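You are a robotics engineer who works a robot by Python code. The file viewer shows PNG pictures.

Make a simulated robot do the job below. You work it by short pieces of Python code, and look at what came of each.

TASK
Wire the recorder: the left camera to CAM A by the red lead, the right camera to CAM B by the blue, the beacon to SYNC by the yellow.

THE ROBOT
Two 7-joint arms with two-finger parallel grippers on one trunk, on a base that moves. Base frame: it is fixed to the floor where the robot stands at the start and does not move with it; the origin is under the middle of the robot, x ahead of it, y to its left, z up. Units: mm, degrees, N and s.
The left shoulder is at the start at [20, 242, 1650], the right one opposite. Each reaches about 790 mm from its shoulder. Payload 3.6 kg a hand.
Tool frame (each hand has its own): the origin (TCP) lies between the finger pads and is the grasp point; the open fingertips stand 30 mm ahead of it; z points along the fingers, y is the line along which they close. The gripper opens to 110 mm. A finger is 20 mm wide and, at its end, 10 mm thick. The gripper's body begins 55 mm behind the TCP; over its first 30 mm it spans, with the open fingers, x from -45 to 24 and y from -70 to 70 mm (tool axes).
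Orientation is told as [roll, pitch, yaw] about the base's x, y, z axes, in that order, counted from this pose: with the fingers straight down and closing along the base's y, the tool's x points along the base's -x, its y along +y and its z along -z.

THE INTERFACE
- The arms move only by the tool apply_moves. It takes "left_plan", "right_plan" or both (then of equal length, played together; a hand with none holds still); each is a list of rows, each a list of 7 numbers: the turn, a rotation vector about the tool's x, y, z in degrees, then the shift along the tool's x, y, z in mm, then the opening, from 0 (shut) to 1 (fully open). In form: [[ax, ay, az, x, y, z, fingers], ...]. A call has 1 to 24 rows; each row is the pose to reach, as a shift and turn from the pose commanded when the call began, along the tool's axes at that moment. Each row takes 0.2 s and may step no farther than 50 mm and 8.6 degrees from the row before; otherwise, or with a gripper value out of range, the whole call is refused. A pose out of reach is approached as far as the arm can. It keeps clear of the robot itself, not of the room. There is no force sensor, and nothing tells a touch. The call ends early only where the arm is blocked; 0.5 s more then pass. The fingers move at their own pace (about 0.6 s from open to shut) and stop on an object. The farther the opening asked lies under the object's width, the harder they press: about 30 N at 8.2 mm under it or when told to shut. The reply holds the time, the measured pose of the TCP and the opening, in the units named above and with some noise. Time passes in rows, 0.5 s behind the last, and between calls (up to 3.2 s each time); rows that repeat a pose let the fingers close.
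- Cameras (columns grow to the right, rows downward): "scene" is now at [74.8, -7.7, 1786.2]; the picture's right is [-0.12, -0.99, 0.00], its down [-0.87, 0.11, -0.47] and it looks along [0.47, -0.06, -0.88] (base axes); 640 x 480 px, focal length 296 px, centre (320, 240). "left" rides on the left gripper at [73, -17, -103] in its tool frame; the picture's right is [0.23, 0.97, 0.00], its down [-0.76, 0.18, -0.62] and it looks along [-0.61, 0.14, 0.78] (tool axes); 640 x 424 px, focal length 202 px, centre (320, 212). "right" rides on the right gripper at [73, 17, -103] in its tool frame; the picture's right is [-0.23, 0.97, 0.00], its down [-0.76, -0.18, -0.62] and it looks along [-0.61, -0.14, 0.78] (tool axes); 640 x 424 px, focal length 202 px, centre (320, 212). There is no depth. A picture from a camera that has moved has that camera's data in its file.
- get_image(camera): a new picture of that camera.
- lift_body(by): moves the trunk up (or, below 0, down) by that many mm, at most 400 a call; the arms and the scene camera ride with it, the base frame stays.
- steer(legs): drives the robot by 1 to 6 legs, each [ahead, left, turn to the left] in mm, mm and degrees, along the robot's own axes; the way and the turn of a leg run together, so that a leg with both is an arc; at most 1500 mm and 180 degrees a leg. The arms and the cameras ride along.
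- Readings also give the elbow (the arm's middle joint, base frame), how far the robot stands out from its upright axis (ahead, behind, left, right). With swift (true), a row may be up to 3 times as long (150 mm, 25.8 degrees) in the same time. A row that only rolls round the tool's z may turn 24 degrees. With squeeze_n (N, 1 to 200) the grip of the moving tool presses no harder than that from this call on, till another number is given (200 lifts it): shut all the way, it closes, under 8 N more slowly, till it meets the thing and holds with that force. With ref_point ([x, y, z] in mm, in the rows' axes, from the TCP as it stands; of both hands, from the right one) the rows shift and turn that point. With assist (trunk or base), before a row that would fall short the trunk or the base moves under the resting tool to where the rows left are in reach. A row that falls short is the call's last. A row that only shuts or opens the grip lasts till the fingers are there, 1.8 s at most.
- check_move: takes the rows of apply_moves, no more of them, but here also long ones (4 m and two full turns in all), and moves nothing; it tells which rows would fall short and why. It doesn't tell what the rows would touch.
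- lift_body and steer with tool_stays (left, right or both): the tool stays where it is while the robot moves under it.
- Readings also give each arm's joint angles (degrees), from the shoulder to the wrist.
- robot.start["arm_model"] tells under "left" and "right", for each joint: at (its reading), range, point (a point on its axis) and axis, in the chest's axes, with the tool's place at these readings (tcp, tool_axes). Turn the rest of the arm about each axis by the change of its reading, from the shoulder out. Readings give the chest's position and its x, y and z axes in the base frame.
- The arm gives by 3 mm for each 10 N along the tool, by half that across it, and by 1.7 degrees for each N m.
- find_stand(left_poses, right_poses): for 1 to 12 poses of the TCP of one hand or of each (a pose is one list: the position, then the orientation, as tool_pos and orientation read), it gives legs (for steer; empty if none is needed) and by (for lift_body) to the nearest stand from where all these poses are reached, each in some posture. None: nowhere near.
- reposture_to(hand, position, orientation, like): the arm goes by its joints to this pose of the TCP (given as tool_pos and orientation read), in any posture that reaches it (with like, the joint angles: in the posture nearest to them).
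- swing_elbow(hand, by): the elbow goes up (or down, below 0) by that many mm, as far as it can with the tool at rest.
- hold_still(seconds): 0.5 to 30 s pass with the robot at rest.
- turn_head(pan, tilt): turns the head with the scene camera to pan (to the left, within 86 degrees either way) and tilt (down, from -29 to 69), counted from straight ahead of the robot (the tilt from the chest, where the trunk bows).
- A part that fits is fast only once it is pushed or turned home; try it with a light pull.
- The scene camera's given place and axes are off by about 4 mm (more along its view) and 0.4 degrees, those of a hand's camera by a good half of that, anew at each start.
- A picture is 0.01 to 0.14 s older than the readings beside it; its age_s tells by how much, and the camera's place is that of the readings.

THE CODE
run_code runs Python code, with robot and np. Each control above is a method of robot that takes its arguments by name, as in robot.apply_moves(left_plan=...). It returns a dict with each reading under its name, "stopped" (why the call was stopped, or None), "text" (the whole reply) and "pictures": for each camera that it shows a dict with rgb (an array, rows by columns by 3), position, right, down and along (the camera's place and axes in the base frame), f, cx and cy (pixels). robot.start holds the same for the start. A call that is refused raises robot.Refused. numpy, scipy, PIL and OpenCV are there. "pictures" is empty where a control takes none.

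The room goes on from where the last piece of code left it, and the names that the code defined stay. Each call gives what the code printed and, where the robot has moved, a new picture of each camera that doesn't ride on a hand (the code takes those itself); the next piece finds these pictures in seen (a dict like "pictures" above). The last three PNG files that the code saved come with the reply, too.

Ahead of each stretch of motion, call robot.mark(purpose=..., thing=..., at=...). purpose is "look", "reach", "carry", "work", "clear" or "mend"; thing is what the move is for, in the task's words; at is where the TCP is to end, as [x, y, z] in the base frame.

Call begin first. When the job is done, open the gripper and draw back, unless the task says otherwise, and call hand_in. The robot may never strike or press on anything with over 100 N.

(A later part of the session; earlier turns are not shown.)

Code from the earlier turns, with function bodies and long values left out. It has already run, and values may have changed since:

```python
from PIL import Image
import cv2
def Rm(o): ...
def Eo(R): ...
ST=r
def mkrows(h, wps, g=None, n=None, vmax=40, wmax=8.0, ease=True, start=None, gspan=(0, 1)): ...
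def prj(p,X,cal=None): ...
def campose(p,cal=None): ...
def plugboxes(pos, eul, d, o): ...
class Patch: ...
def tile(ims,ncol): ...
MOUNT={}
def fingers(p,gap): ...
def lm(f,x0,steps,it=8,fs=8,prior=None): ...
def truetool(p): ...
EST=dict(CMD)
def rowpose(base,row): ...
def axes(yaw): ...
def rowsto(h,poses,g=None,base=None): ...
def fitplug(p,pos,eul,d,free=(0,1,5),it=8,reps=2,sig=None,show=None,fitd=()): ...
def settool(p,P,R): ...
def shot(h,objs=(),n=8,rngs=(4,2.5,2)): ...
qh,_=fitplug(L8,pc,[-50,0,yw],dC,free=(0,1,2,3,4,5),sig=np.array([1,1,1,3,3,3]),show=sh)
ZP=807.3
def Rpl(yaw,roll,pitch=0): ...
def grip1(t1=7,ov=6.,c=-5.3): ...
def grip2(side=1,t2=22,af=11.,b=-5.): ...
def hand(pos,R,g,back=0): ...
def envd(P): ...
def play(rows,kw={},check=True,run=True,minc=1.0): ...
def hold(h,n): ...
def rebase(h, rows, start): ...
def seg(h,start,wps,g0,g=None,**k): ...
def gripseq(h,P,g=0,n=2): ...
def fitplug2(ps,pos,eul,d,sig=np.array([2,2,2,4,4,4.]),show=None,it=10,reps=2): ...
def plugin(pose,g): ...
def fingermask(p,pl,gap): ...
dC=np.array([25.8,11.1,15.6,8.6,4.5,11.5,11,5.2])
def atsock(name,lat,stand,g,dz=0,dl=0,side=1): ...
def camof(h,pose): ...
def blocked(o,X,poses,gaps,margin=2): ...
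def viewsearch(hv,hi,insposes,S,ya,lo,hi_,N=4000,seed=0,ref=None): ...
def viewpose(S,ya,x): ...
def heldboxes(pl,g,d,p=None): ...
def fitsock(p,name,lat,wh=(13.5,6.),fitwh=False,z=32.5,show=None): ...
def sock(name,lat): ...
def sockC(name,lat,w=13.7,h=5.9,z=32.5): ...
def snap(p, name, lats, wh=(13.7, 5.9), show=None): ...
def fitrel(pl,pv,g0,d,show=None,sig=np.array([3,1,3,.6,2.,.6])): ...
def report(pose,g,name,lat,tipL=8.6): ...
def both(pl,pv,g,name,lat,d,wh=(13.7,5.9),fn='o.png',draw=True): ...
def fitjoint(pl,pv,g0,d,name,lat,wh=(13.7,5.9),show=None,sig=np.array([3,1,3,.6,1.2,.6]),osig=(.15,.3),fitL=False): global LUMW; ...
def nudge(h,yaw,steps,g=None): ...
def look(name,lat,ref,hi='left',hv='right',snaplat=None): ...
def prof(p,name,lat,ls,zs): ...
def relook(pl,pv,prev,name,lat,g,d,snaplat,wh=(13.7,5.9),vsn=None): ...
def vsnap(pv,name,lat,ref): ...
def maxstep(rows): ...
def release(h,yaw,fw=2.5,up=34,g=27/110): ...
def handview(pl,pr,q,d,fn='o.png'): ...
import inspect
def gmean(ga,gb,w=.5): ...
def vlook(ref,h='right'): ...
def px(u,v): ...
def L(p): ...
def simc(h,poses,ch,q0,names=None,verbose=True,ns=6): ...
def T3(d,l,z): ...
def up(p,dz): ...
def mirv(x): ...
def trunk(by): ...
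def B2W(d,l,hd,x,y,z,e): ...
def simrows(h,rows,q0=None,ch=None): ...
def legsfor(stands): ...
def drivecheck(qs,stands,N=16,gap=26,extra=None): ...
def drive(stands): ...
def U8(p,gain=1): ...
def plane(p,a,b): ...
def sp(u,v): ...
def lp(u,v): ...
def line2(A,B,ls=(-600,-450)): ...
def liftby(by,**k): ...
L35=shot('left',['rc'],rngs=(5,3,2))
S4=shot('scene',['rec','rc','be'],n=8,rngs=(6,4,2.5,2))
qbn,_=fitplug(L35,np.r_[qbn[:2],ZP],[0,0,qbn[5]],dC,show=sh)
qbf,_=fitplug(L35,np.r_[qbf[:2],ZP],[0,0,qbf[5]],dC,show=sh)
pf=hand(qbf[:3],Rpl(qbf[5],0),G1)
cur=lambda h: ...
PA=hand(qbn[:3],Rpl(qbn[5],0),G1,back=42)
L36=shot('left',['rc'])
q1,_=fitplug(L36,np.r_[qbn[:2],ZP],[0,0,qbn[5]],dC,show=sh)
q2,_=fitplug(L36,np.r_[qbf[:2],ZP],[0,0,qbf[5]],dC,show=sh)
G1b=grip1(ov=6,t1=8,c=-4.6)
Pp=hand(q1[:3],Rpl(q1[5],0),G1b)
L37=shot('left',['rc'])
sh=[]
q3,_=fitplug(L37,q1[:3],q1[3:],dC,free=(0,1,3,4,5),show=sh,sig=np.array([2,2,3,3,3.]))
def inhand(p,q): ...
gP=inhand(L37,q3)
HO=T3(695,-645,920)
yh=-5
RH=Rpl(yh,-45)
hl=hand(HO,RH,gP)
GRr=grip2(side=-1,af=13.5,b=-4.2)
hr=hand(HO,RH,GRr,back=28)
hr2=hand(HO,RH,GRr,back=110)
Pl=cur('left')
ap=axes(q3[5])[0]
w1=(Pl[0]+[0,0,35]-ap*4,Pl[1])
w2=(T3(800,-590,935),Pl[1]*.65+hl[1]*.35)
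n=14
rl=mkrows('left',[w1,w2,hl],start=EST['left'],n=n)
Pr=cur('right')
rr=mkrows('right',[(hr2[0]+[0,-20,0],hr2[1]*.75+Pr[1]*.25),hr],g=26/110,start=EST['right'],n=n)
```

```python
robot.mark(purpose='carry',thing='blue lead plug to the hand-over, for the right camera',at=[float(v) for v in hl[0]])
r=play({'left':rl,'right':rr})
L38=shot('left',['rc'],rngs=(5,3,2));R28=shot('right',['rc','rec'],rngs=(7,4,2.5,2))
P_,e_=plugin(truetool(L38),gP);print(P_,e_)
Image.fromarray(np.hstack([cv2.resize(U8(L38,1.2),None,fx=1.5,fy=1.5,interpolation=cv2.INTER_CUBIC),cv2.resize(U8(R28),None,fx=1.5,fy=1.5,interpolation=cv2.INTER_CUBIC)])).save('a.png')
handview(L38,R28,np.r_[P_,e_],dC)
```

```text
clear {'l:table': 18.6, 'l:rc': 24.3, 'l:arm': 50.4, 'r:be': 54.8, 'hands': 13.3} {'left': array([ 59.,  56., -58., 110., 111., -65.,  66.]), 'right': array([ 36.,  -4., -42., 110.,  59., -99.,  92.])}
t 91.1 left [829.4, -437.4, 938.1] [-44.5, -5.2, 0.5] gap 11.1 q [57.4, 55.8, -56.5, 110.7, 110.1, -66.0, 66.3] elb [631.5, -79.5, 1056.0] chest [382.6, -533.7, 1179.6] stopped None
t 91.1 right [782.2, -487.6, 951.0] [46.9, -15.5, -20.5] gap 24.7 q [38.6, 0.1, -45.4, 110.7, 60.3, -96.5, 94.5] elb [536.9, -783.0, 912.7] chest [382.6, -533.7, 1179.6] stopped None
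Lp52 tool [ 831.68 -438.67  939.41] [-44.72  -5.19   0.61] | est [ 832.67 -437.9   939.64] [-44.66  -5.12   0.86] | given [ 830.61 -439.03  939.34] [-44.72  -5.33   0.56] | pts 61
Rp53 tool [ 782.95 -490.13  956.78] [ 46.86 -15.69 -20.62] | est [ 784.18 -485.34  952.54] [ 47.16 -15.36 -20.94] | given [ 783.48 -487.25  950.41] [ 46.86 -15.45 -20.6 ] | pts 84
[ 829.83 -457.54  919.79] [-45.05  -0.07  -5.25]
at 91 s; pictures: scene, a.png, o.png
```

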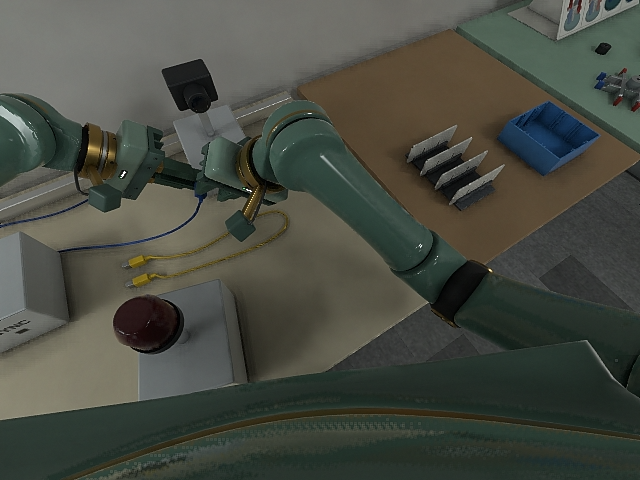

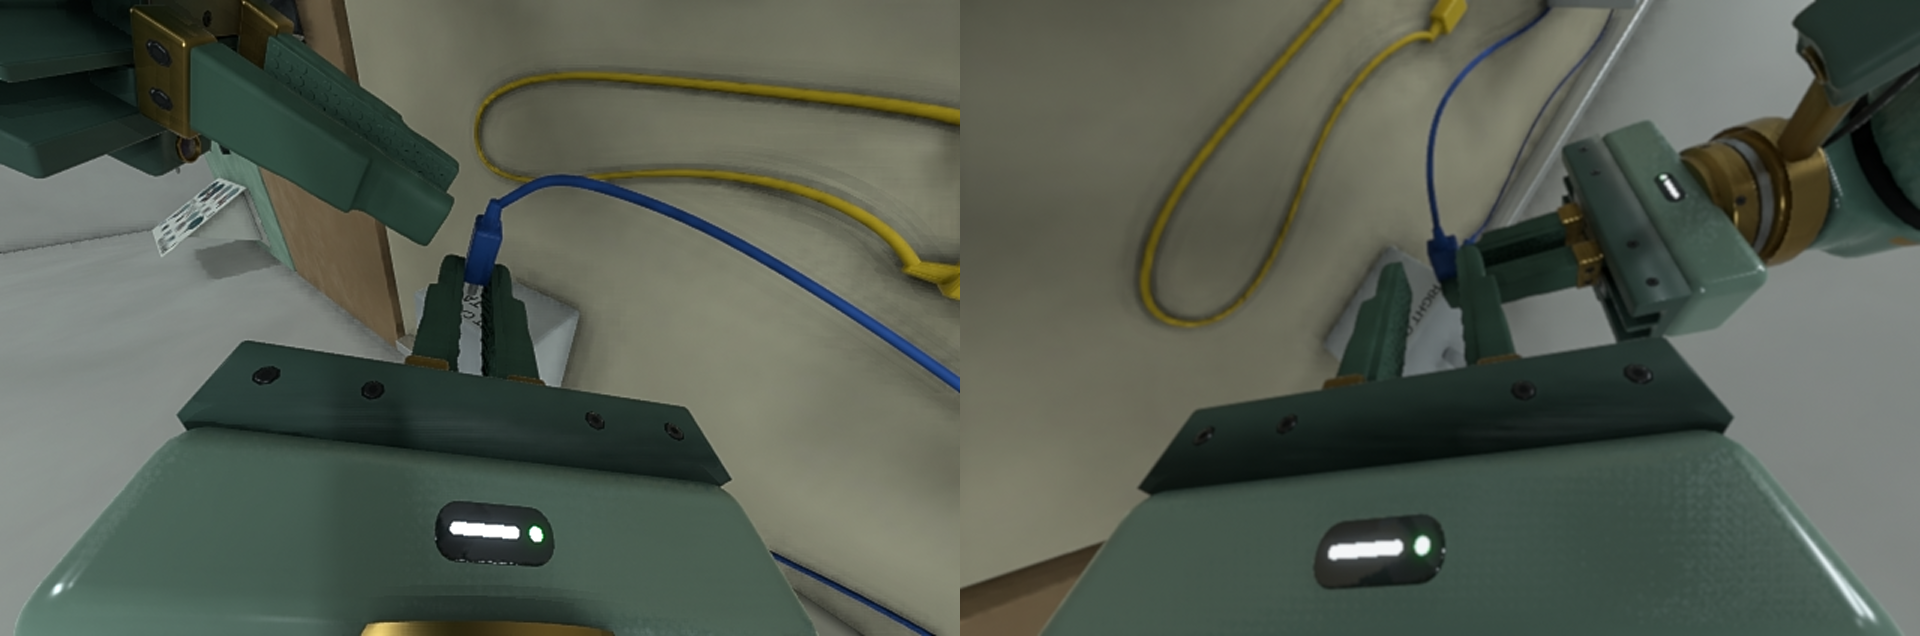

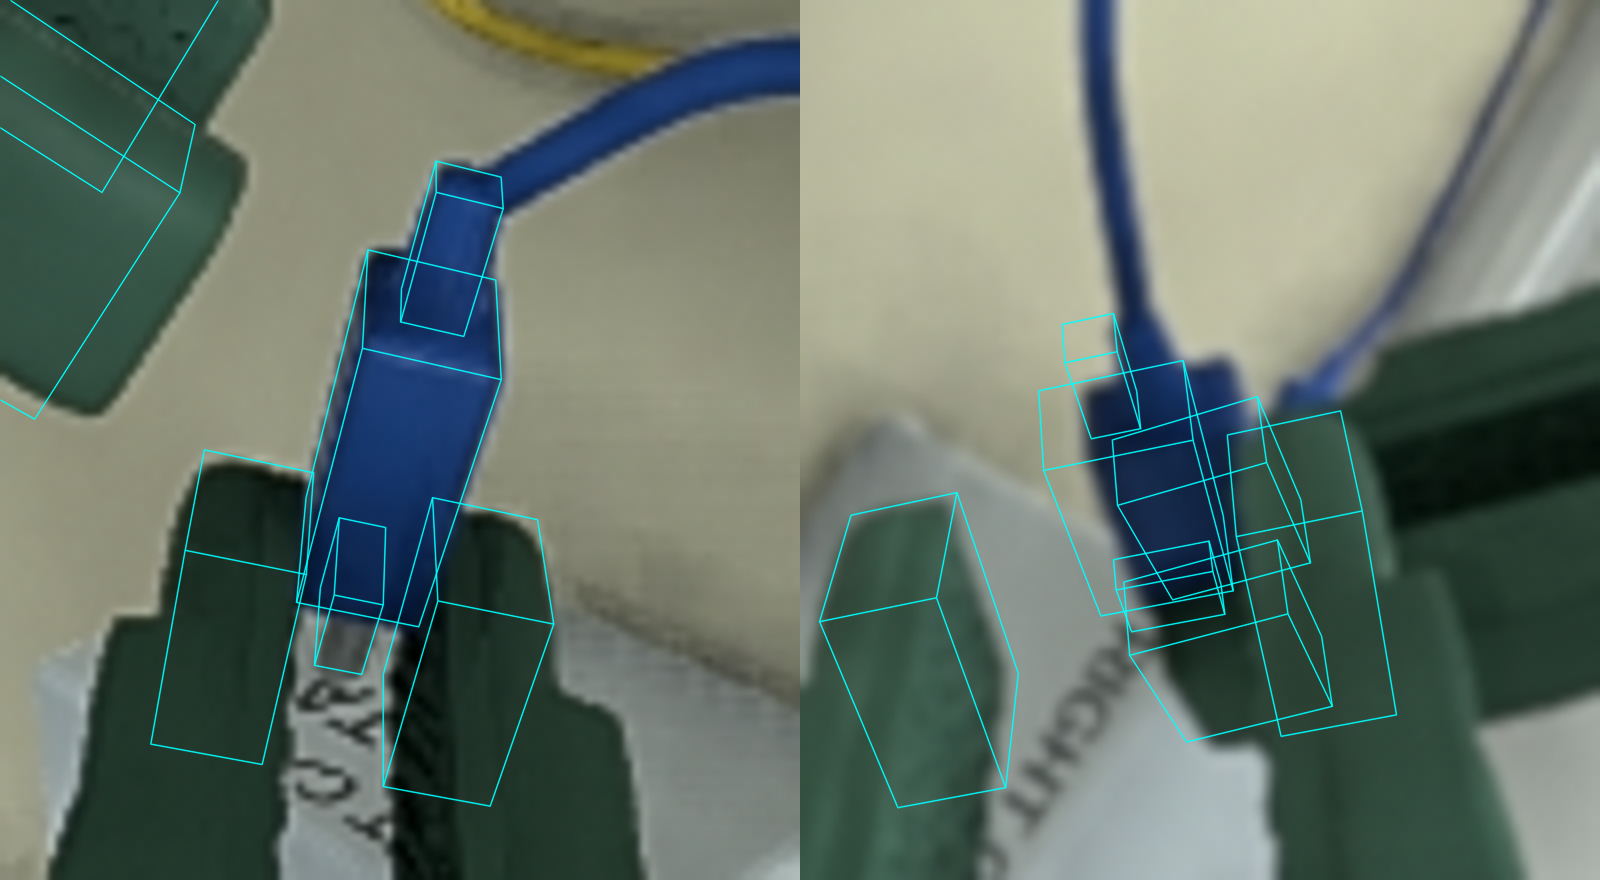

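```python
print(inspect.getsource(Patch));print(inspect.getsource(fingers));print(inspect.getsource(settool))
qh=np.r_[P_,e_]
Rg=R28['given'][1]@MOUNT['right'][1].T
settool(R28,np.array([783.6,-487.0,951.0]),Rg)
handview(L38,R28,qh,dC)
```

```text
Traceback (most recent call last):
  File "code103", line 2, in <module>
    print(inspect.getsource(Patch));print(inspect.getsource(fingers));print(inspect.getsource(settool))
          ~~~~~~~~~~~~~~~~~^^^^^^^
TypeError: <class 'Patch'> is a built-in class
at 91 s; pictures: none, as the robot has not moved
```

```python
qh=np.r_[P_,e_]
Rg=R28['given'][1]@MOUNT['right'][1].T
settool(R28,np.array([783.6,-487.0,951.0]),Rg)
handview(L38,R28,qh,dC)
```

```text
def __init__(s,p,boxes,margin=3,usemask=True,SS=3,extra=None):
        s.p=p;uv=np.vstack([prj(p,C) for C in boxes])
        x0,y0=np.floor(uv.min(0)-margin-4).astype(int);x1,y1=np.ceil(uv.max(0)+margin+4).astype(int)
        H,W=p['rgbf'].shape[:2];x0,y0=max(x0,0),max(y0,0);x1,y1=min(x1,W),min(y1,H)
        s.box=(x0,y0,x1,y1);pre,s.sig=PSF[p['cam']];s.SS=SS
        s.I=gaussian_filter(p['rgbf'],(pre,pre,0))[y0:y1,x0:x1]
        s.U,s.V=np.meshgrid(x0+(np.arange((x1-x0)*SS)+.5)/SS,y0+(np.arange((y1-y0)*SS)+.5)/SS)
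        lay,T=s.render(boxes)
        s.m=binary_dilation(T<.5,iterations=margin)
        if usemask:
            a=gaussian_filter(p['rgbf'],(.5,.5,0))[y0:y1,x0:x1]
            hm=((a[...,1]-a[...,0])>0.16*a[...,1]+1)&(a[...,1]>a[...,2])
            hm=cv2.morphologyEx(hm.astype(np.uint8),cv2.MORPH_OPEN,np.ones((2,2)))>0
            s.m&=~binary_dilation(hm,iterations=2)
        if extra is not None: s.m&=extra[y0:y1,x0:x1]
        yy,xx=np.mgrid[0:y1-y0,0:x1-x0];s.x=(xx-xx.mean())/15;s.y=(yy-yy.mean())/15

at 91 s; pictures: o.png
```

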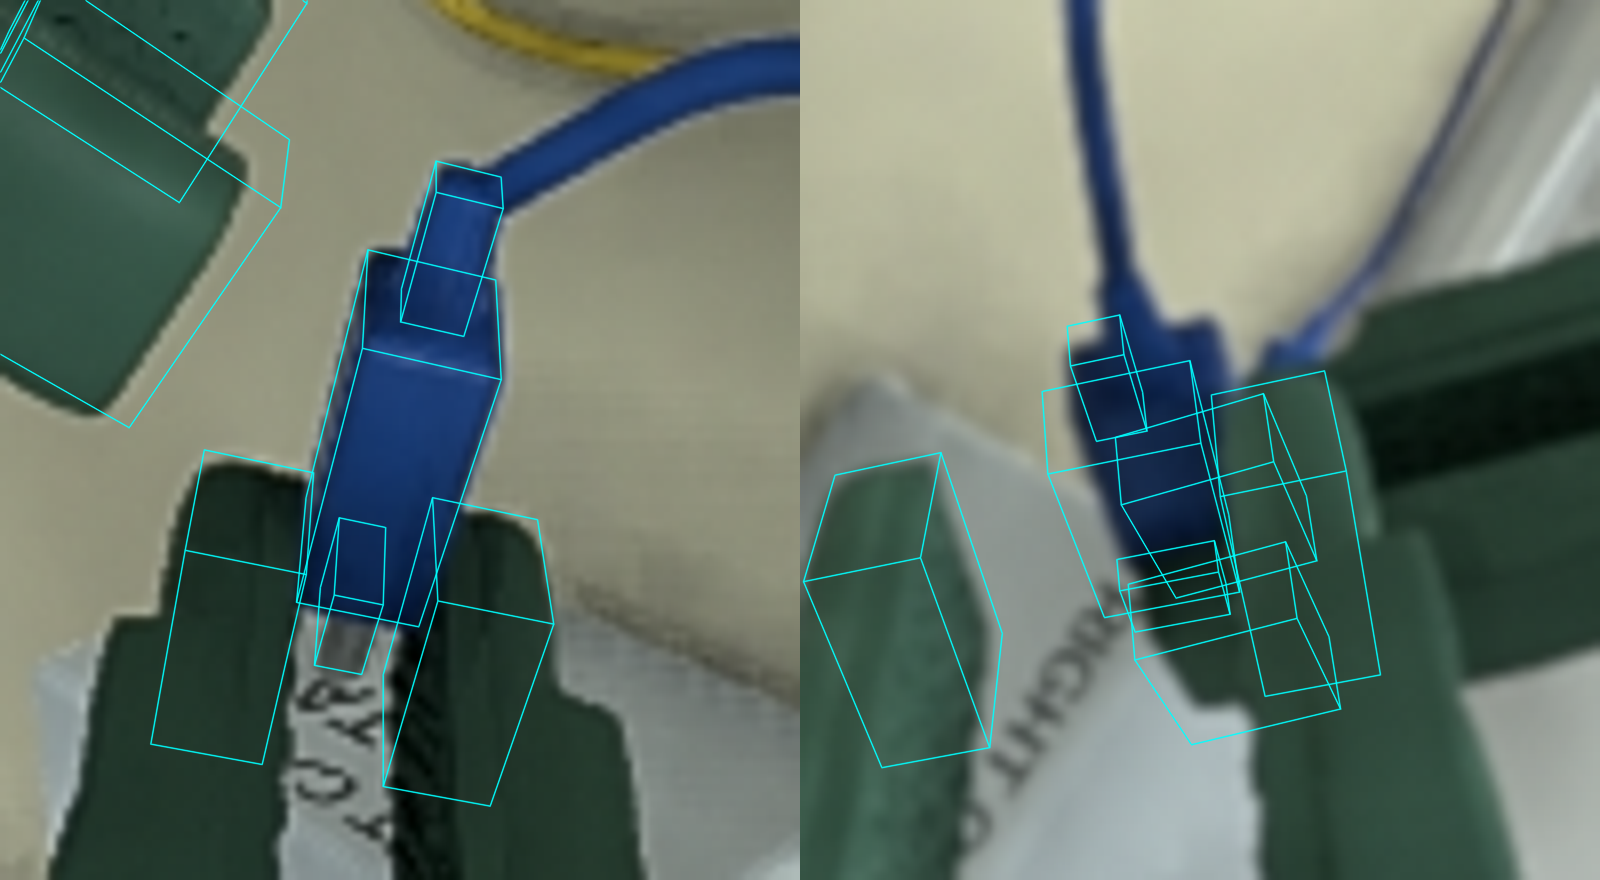

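```python
def fitcam_plug(p,q,d,sig=(6,6,6),x0=None,extra=None,show=None):
    # shift the hand that carries picture p so that the plug (pose q) matches
    Pt,Rt=truetool(p);x=np.zeros(3) if x0 is None else np.array(x0,float)
    B=lambda x:plugboxes(q[:3]-x,q[3:],d,campose(p)[0])
    for rep in range(3):
        pt=Patch(p,B(x),SS=2,margin=4 if rep==0 else 3)
        x,rr,sd=lm(lambda x:pt.res(B(x)),x,[.05]*3,it=10,fs=5,prior=lambda x:np.r_[x/np.array(sig),extra(Pt+x,Rt) if extra else []])
    print('hand shift',x,'sd',sd,'rms %.2f'%rr.std());settool(p,Pt+x,Rt);return x
c=prj(L38,qh[:3]).astype(int)
def lpx(u,v): return np.array([c[0]-45+u/8,c[1]-70+v/8])
gapR=ST['right_finger_gap']
def edgeres(P,R):
    # near finger of the right hand: far tip edge and the lower side edge, seen from the left camera
    out=[]
    o=campose(L38)[0];s=np.sign((o-P)@R[:,1])
    def dist(A,B_,pts):
        a,b=prj(L38,P+R@np.array(A)),prj(L38,P+R@np.array(B_));t=(b-a)/np.linalg.norm(b-a)
        return [np.cross(t,lpx(*x)-a) for x in pts]
    y=s*(gapR/2+10)
    out+=dist([-10,y,30],[10,y,30],[(228,228),(125,380)])
    out+=dist([-10,y,12],[-10,y,30],[(0,372),(50,402)])
    return np.array(out)/.5
Pt,Rt=truetool(R28);print(edgeres(Pt,Rt))
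o,Rc=campose(R28);dist_=(qh[:3]-o)@Rc[:,2]
x0=-(Rc[:,0]*25/8-Rc[:,1]*43/8)*dist_/202
x=fitcam_plug(R28,qh,dC,x0=x0,extra=edgeres)
print(truetool(R28)[0],edgeres(*truetool(R28)),Rt.T@x)
handview(L38,R28,qh,dC)
```

```text
[-7.97 -7.62  3.91  4.23]
hand shift [ 2.5  -4.6  -0.56] sd [0.18 0.1  0.14] rms 3.50
[ 786.1  -491.6   950.44] [ 0.18 -0.05 -0.25  0.13] [-3.67 -3.51 -1.41]
at 91 s; pictures: o.png
```

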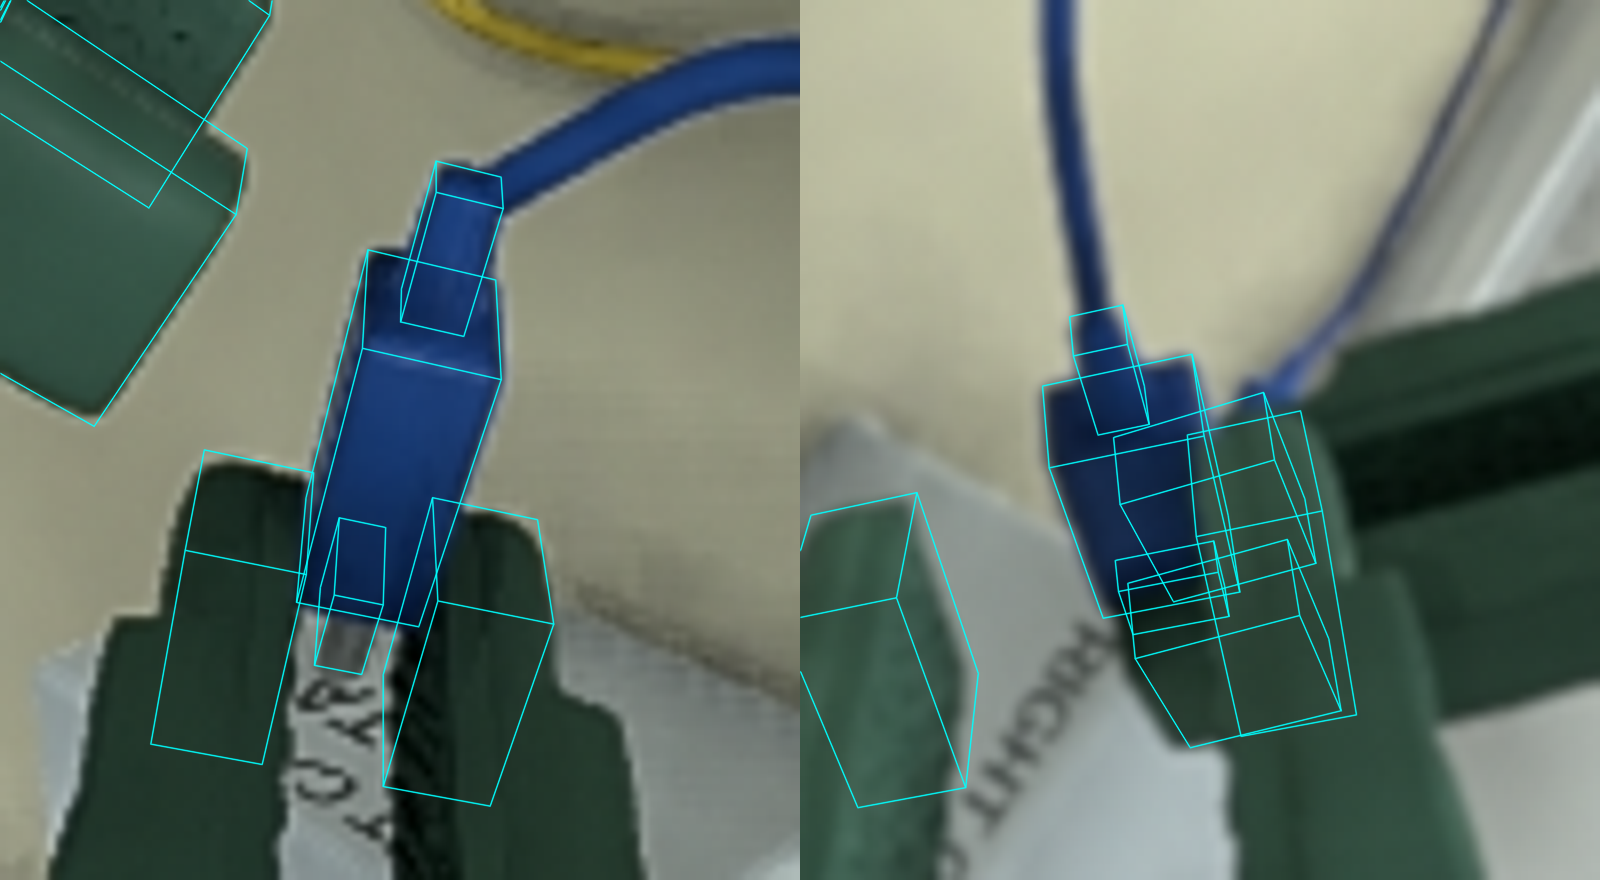

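```python
EST['left']=truetool(L38);EST['right']=truetool(R28)
Rq=Rpl(qh[5],qh[3],qh[4])
PG=hand(qh[:3],Rq,GRr)
print(EST['right'][1].T@(PG[0]-EST['right'][0]))
robot.mark(purpose='reach',thing='blue lead plug (taken over from the left hand)',at=[float(v) for v in PG[0]])
r=play({'right':gripseq('right',PG,n=3)},minc=0.3)
L39=shot('left');R29=shot('right')
handview(L39,R29,qh,dC)
```

```text
[ 4.07  5.23 28.96]
clear {'r:be': 50.0, 'hands': 2.8} {'right': array([ 39.,  -3., -47., 104.,  56., -91.,  91.])}
t 92.9 right [792.2, -465.3, 936.0] [47.1, -15.3, -21.2] gap 16.0 q [38.4, -2.9, -47.1, 105.1, 55.4, -91.3, 92.0] elb [539.4, -763.2, 915.1] chest [382.6, -533.6, 1179.7] stopped None
Lp54 tool [ 831.68 -438.67  939.41] [-44.63  -5.21   0.54] | est [ 831.68 -438.67  939.41] [-44.72  -5.19   0.61] | given [ 831.38 -437.28  939.2 ] [-44.58  -5.22   0.5 ] | pts 0
Rp55 tool [ 795.11 -468.58  933.94] [ 47.19 -15.41 -21.17] | est [ 795.11 -468.58  933.94] [ 47.13 -15.44 -21.19] | given [ 794.46 -465.93  935.32] [ 47.24 -15.39 -21.15] | pts 0
at 93 s; pictures: scene, o.png
```

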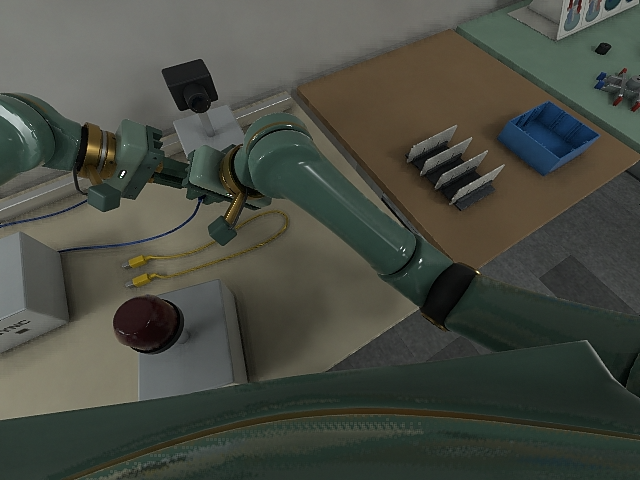

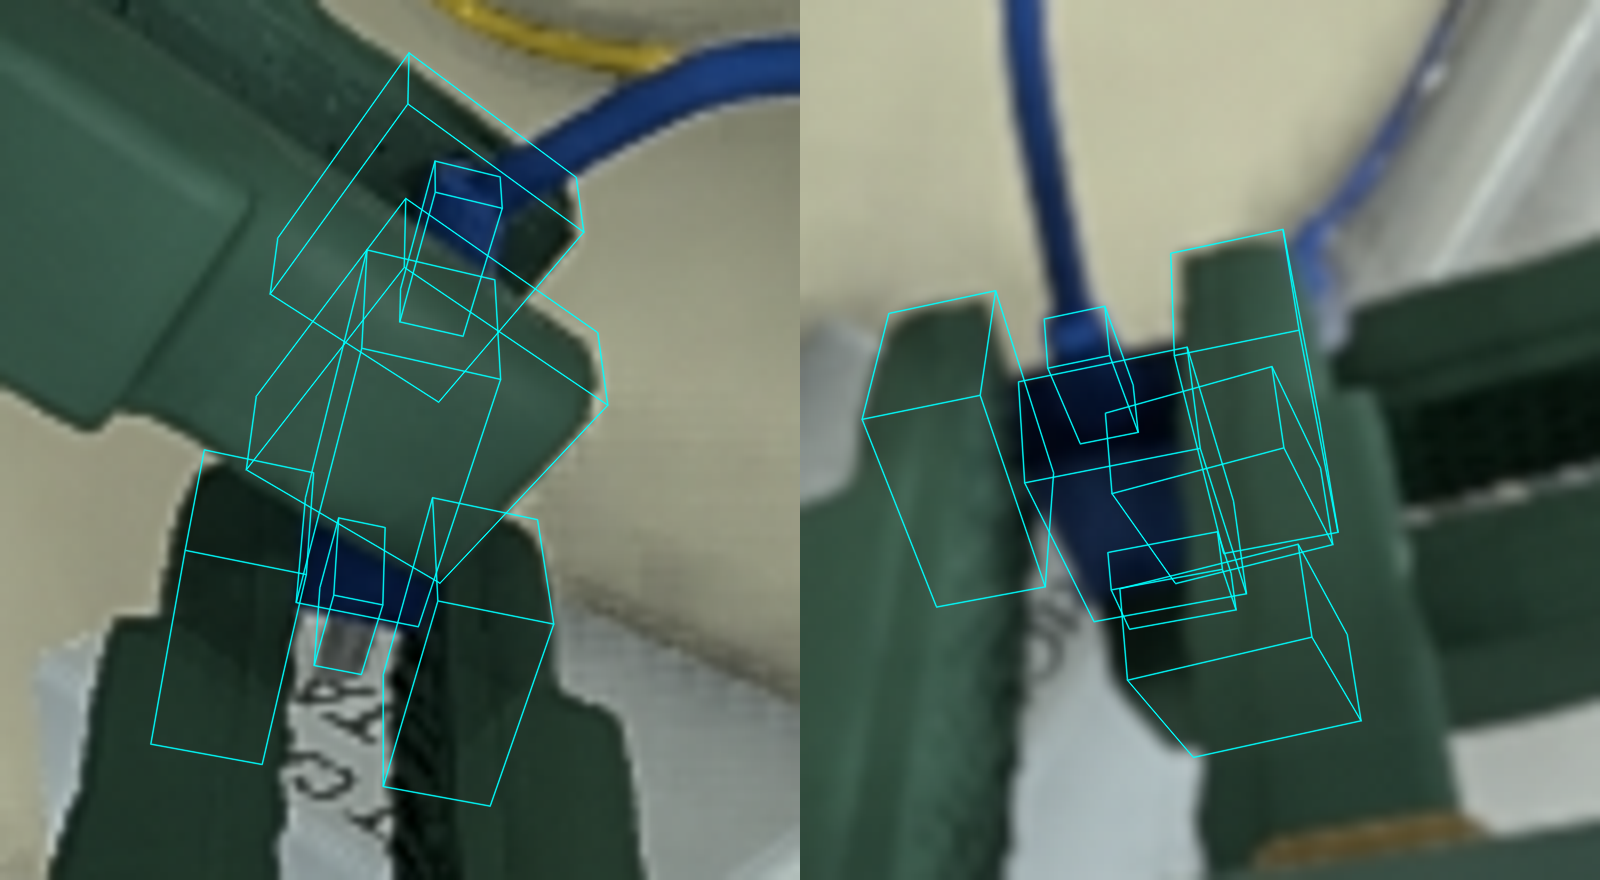

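```python
gR=(GRr[0]+[-1.0,0,0],GRr[1])
P23=atsock('rc',0,23,gR,dz=0.5,side=-1)
Src,yrc=sock('rc',0)
refp=(pf[0]+[0,0,60],Rm([0,-8,-30]))
out=viewsearch('left','right',[P23,atsock('rc',0,0,gR,side=-1)],Src,yrc,[-70,110,40,-60,0,0],[0,200,80,10,40,35],N=2500,ref=refp)
```

```text
px/mm 1.42 clear 56 [ -0. 175.  54.   4.  28.  12.] [-228. -180.] q [ 54.  58. -59. 118.  67. -90. 110.] e 0 [ 618.  -71. 1056.]
px/mm 1.45 clear 46 [-25. 187.  42.   9.  24.  11.] [-247. -150.] q [ 53.  60. -61. 121.  71. -93. 116.] e 0 [ 612.  -63. 1061.]
px/mm 1.43 clear 24 [-21. 161.  59.   8.  33.   0.] [-247. -142.] q [  59.   51.  -67.  121.   71. -116.  128.] e 0 [ 648. -104. 1047.]
px/mm 1.37 clear 55 [-10. 178.  58.   2.  30.   4.] [-250. -145.] q [  56.   57.  -62.  120.   68. -101.  112.] e 0 [ 627.  -78. 1057.]
px/mm 1.36 clear 48 [ -2. 168.  51.  10.  12.   9.] [-214. -156.] q [ 66.  56. -67. 108.  90. -95. 109.] e 0 [ 647.  -85. 1079.]
px/mm 1.37 clear 50 [-10. 194.  46.   8.   5.  13.] [-223. -137.] q [ 64.  61. -66. 106.  99. -89.  97.] e 0 [ 628.  -65. 1087.]
px/mm 1.33 clear 30 [-10. 151.  45.  -0.  33.   5.] [-207. -116.] q [  54.   52.  -62.  119.   62. -100.  112.] e 0 [ 633.  -95. 1037.]
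px/mm 1.33 clear 64 [ -4. 189.  60.   2.  18.   5.] [-247. -139.] q [ 64.  59. -66. 113.  86. -97. 104.] e 0 [ 635.  -72. 1082.]
px/mm 1.31 clear 60 [ -3. 182.  58.   1.  13.   2.] [-243. -117.] q [  69.   56.  -70.  109.   93. -101.  102.] e 0 [ 651.  -85. 1087.]
px/mm 1.35 clear 55 [-11. 178.  68.   4.  33.   6.] [-239. -173.] q [  55.   58.  -60.  123.   66. -101.  116.] e 0 [ 622.  -74. 1056.]
px/mm 1.33 clear 69 [ -9. 193.  65.   4.  19.   4.] [-256. -145.] q [  65.   59.  -66.  115.   85. -101.  108.] e 0 [ 635.  -71. 1084.]
px/mm 1.35 clear 44 [-28. 176.  62.   5.  33.   0.] [-255. -133.] q [  58.   54.  -65.  124.   70. -113.  124.] e 0 [ 635.  -88. 1052.]
px/mm 1.30 clear 45 [-16. 169.  55.   7.  20.   6.] [-225. -135.] q [  63.   56.  -67.  116.   82. -101.  116.] e 0 [ 643.  -85. 1071.]
px/mm 1.30 clear 32 [-17. 151.  48.   4.  34.  13.] [-183. -146.] q [ 48.  54. -57. 122.  56. -95. 117.] e 0 [ 615.  -85. 1029.]
at 93 s; pictures: none, as the robot has not moved
```

```python
def handoff(hp,hi,Rq,view,wps,n=11,go=23/110,mid=None,lag=2):
    Pp=cur(hp);P1=(Pp[0]-EST[hp][1][:,2]*38+Rq[:,0]*6,Pp[1])
    rp=rowsto(hp,[Pp],g=go)+seg(hp,Pp,[P1]+(mid or [])+[view],go,n=n+lag)
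    ri=hold(hi,1+lag)+seg(hi,cur(hi),wps,0,n=n)
    return {hp:rp,hi:ri}
VP=viewpose(Src,yrc,[-25,172,50,2,20,14])
o,Rc=camof('left',(VP[0],Rm(VP[1])));d_=(Src-o)@Rc;print(202.4*d_[:2]/d_[2],d_[2])
P55=atsock('rc',0,50,gR,dz=25,dl=12,side=-1)
Pr=cur('right')
rows=handoff('left','right',Rq,VP,[P55,P23],n=9,lag=2)
print([maxstep(v) for v in rows.values()])
play(rows,run=False)
for k in range(5): print(EST['left'][1].T@(rowpose(EST['left'],rows['left'][k])[0]-EST['left'][0]),rowpose(EST['right'],rows['right'][k])[0]-EST['right'][0])
```

```text
[-179.11 -114.62] 171.46193030736467
[(np.float64(24.42634710475638), np.float64(5.507745209894505)), (np.float64(37.34417941615009), np.float64(7.619074883601106))]
clear {'l:table': 52.4, 'l:rc': 55.3, 'r:table': 27.3, 'r:rc': 38.5, 'r:be': 50.0, 'hands': 7.6} {'left': array([ 58.,  62., -63., 119.,  77., -85., 105.]), 'right': array([  57.,   -8.,  -62.,   76.,   59., -108.,   79.])}
12 every row is in reach
[0. 0. 0.] [0. 0. 0.]
[-1.51 -1.12 -9.85] [0. 0. 0.]
[ -4.79  -2.47 -30.83] [0. 0. 0.]
[ -8.66  13.06 -49.29] [ 0.02 -0.4  -0.07]
[-11.62  30.81 -60.87] [ 0.24 -1.49 -0.69]
at 93 s; pictures: scene
```

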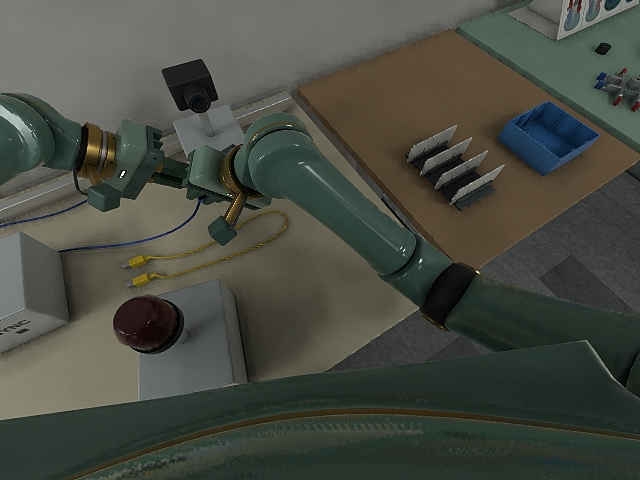

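```python
P55=(P55[0],P55[1]*.72+Pr[1]*.28)
rows=handoff('left','right',Rq,VP,[P55,P23],n=10,lag=2)
print([maxstep(v) for v in rows.values()])
robot.mark(purpose='carry',thing='blue lead plug to the right camera socket',at=[float(v) for v in P23[0]])
r=play(rows)
L40=shot('left',['rc']);R30=shot('right',['rc'])
Image.fromarray(np.hstack([cv2.resize(U8(L40,1.2),None,fx=1.5,fy=1.5,interpolation=cv2.INTER_CUBIC),cv2.resize(U8(R30),None,fx=1.5,fy=1.5,interpolation=cv2.INTER_CUBIC)])).save('a.png')
both(R30,L40,gR,'rc',0,dC)
```

```text
[(np.float64(21.676719275975884), np.float64(4.991437756675344)), (np.float64(14.89456484453553), np.float64(5.790195005932516))]
clear {'l:table': 52.4, 'l:rc': 55.3, 'r:table': 27.3, 'r:rc': 38.5, 'r:be': 50.0, 'hands': 7.6} {'left': array([ 58.,  62., -63., 119.,  77., -85., 105.]), 'right': array([  56.,   -8.,  -61.,   76.,   57., -109.,   78.])}
t 96.2 left [845.5, -330.2, 888.1] [-14.8, -19.4, 18.3] gap 22.9 q [58.6, 61.8, -64.4, 119.8, 76.8, -85.4, 106.2] elb [617.0, -60.5, 1074.5] chest [382.6, -533.7, 1179.7] stopped None
t 96.2 right [848.2, -502.6, 860.8] [0.1, -22.1, 10.7] gap 16.0 q [56.1, -8.7, -60.3, 76.3, 57.7, -109.8, 78.5] elb [604.5, -741.1, 979.4] chest [382.6, -533.7, 1179.7] stopped None
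Lp56 tool [ 848.87 -332.16  887.22] [-14.85 -19.35  18.13] | est [ 848.93 -329.35  887.89] [-14.86 -19.38  18.01] | given [ 847.61 -329.93  887.67] [-14.76 -19.49  18.35] | pts 221
Rp57 tool [ 849.01 -504.69  857.31] [  0.09 -21.94  10.8 ] | est [ 849.73 -504.4   858.45] [ -0.   -22.    10.98] | given [ 850.36 -502.52  858.63] [  0.13 -22.01  10.71] | pts 29
at 96 s; pictures: scene, a.png, o.png
```

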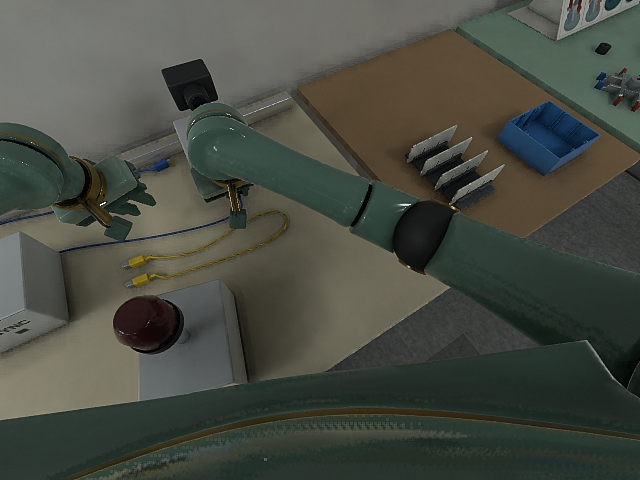

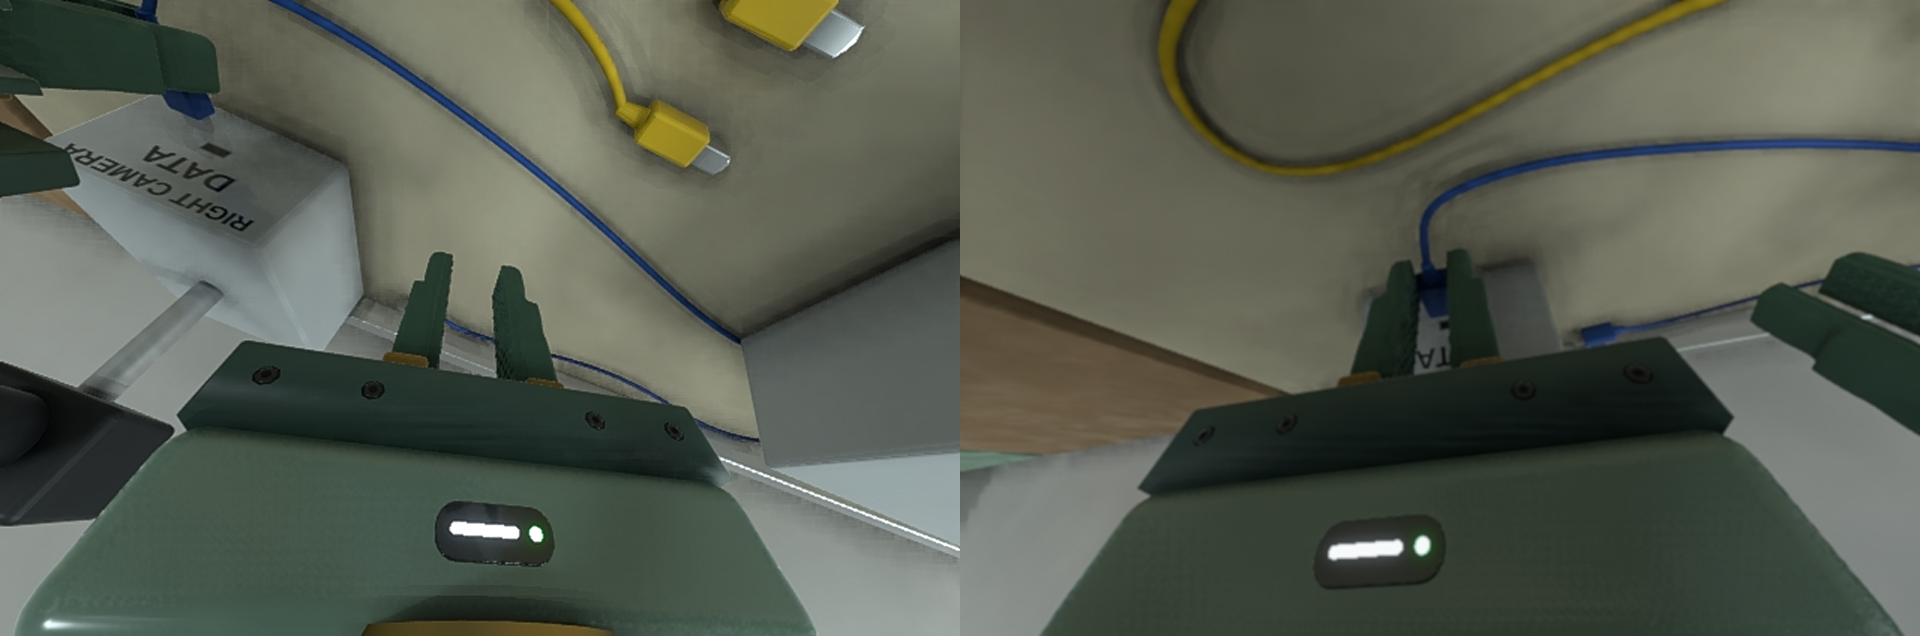

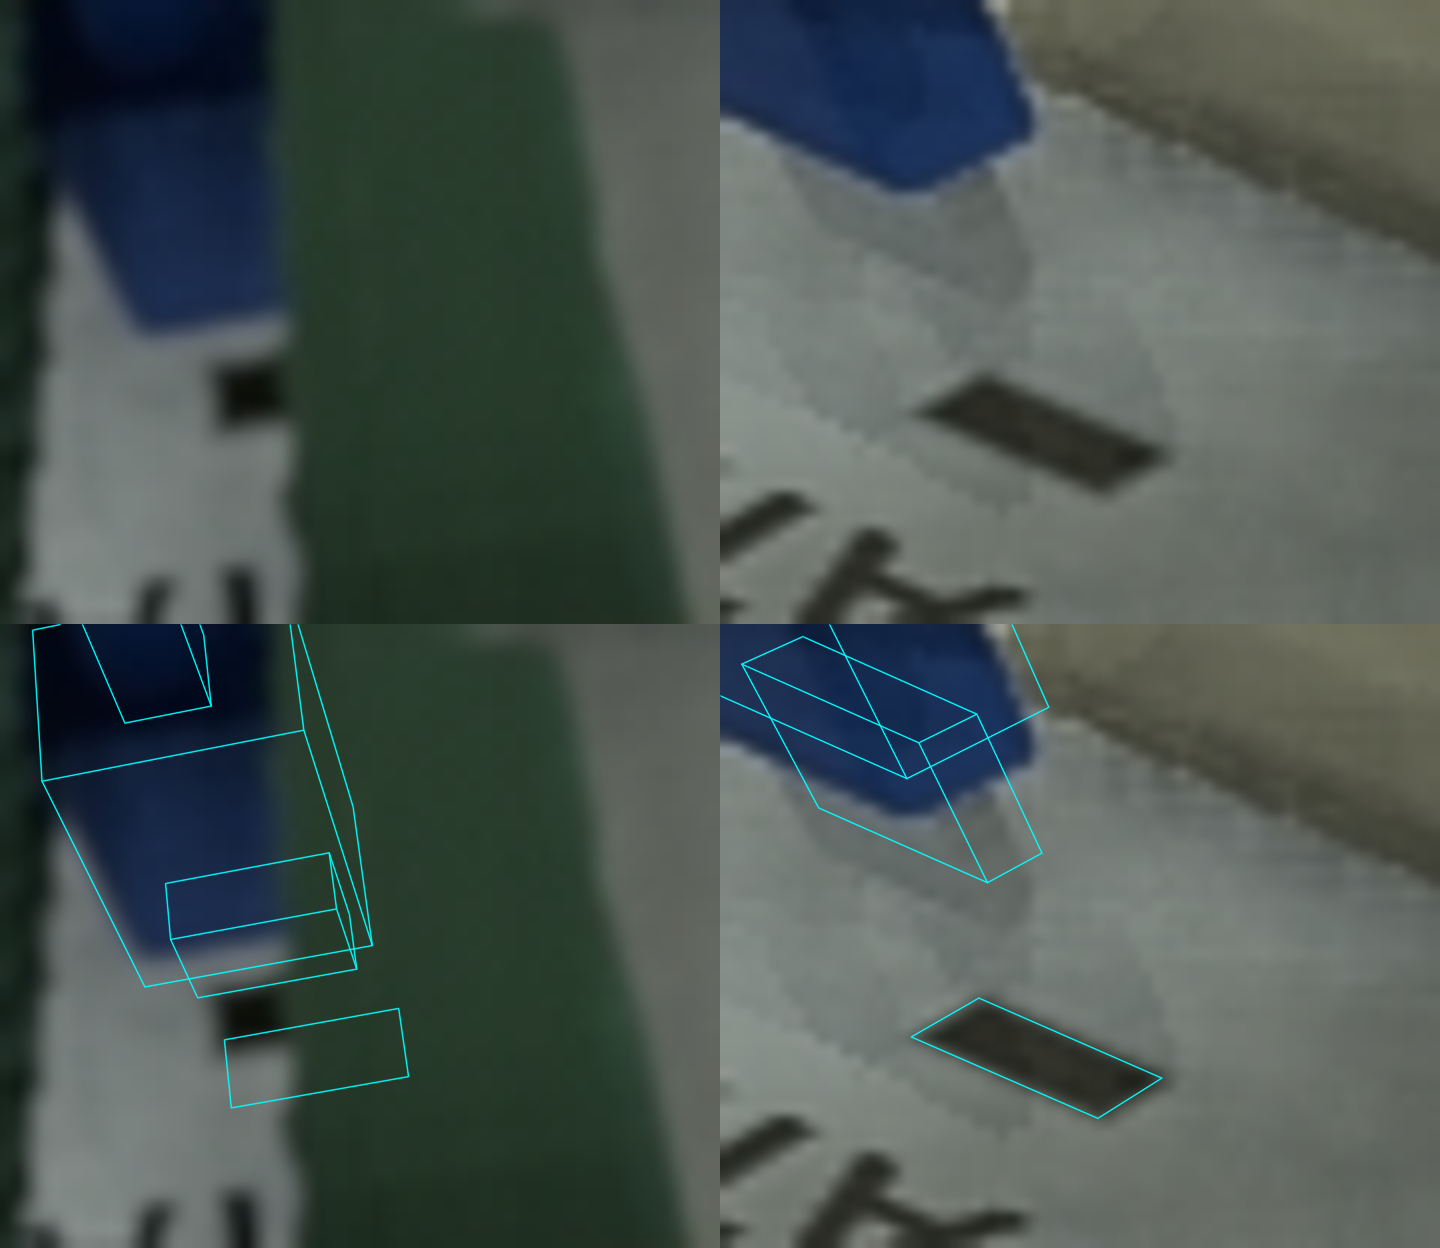

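```python
snap(L40,'rc',[0]);snap(L40,'rc',[0])
Pt,Rt=truetool(R30);o,Rc=campose(R30);dist_=(Src-o)@Rc[:,2]
a_,l_=axes(yrc)
sh_=-(Rc[:,0]*(-10/12)+Rc[:,1]*(-50/12))*dist_/202;print(sh_@a_,sh_@l_,sh_[2])
settool(R30,Pt+sh_,Rt)
sh=[]
g1=fitjoint(R30,L40,(gR[0]+[0,-1.5,0],gR[1]),dC,'rc',0,show=sh,sig=np.array([3,1.5,3,.6,2.0,.6]),osig=(1.,.2),fitL=True)
print(g1[0],Eo(g1[1]),gR[0],Eo(gR[1]))
report(truetool(R30),g1,'rc',0)
Image.fromarray(tile(sh,2)).save('a.png')
```

```text
Lp56 rc 0 socket d(lat,z),w,h [ 0.31 -0.16 13.7   5.9 ] sd [0.21 0.14] rms 2.6
Lp56 rc 0 socket d(lat,z),w,h [ 0.   0.  13.7  5.9] sd [0.21 0.14] rms 2.6
1.9778377680284274 0.05462292612705468 3.361810703012383
joint [ 0.3  -0.21 -0.08 -0.03 -0.63 -0.15 -0.26 -0.04  0.06 -0.06  0.08] sd [0.59 0.45 0.43 0.56 0.88 0.51] rms 2.37
[-34.61 -22.02   0.11] [ 90.08  -0.13 -21.37] [-34.55 -20.06   0.  ] [ 90.   0. -22.]
body front (along,left,up) [-21.51  -0.36   1.11] tip [-12.91  -0.4    1.19] roll,pitch,yaw [-89.94  -0.57  -0.29]
at 96 s; pictures: none, as the robot has not moved
```

```python
def show(ims,ncol=2,fn='a.png',W=1700):
    im=tile(ims,ncol);s=min(1,W/max(im.shape[:2]))
    Image.fromarray(cv2.resize(im,None,fx=s,fy=s,interpolation=cv2.INTER_AREA)).save(fn)
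show(sh)
```

```text
at 96 s; pictures: a.png
```

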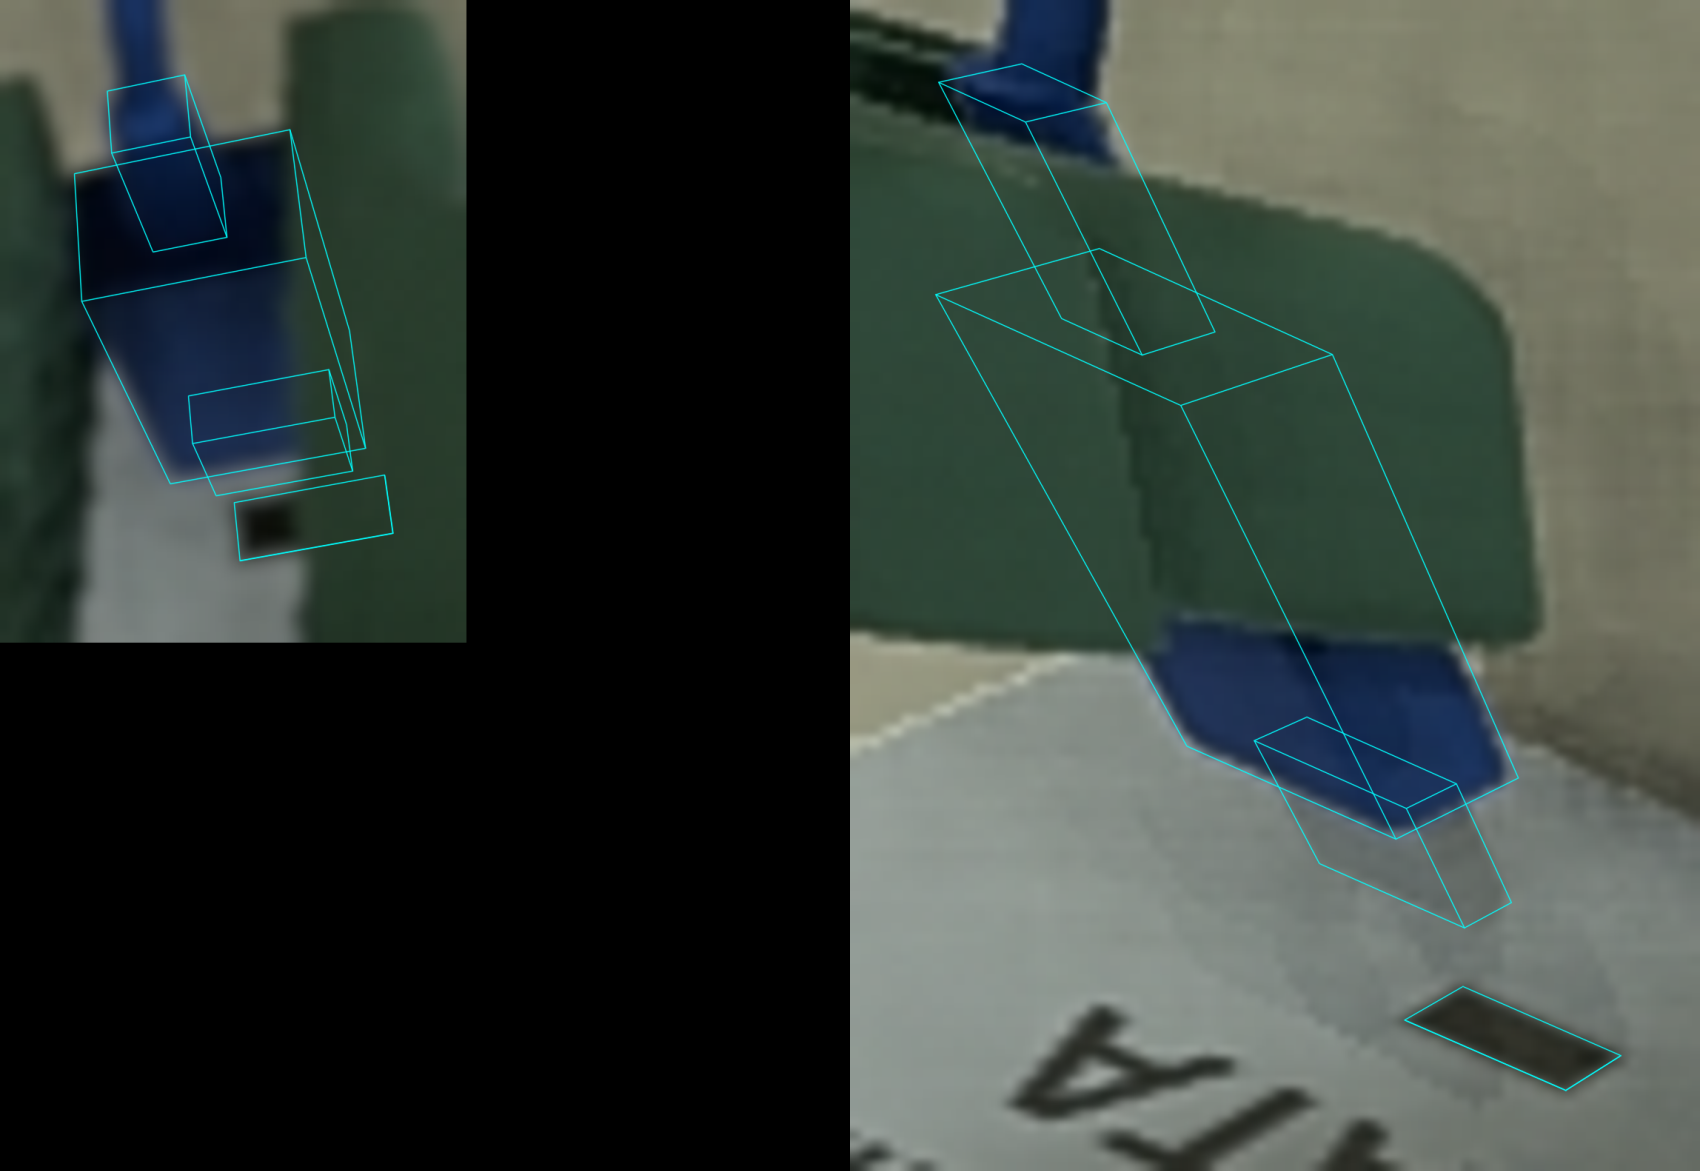

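```python
EST['right']=truetool(R30);EST['left']=truetool(L40)
P11=atsock('rc',0,11.6,g1,dz=0.3,side=-1)
robot.mark(purpose='carry',thing='blue lead plug to the right camera socket',at=[float(v) for v in P11[0]])
r=play({'right':mkrows('right',[P11],start=EST['right'],n=2,ease=False)})
R31=shot('right');L41=vlook(L40,'left')
sh=[]
g2=fitjoint(R31,L41,g1,dC,'rc',0,show=sh,sig=np.array([2,1.5,2,.4,.8,.4]),osig=(1.,.5),fitL=True)
report(truetool(R31),g2,'rc',0)
show(sh)
both(R31,L41,g2,'rc',0,dC)
```

```text
clear {'r:table': 29.0, 'r:rc': 27.4, 'hands': 55.9} {'right': array([  58.,  -10.,  -60.,   72.,   58., -107.,   75.])}
t 97.1 right [858.5, -499.7, 859.5] [0.3, -21.4, 11.0] gap 16.0 q [57.6, -9.9, -59.8, 72.4, 58.0, -107.7, 75.9] elb [608.0, -735.2, 986.5] chest [382.6, -533.6, 1179.6] stopped None
Rp58 tool [ 860.84 -502.13  860.21] [  0.26 -21.33  11.08] | est [ 860.84 -502.13  860.21] [  0.03 -21.37  11.11] | given [ 860.03 -499.84  859.74] [  0.41 -21.3   11.06] | pts 0
joint [ 1.14  0.43 -0.97  0.02  0.22  0.02 -0.94 -0.02  0.16 -0.43 -0.09] sd [0.67 0.62 0.55 0.39 0.66 0.38] rms 1.80
body front (along,left,up) [-10.48   0.54  -0.69] tip [-1.88  0.55 -0.73] roll,pitch,yaw [-89.77   0.27   0.07]
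at 97 s; pictures: scene, a.png, o.png
```

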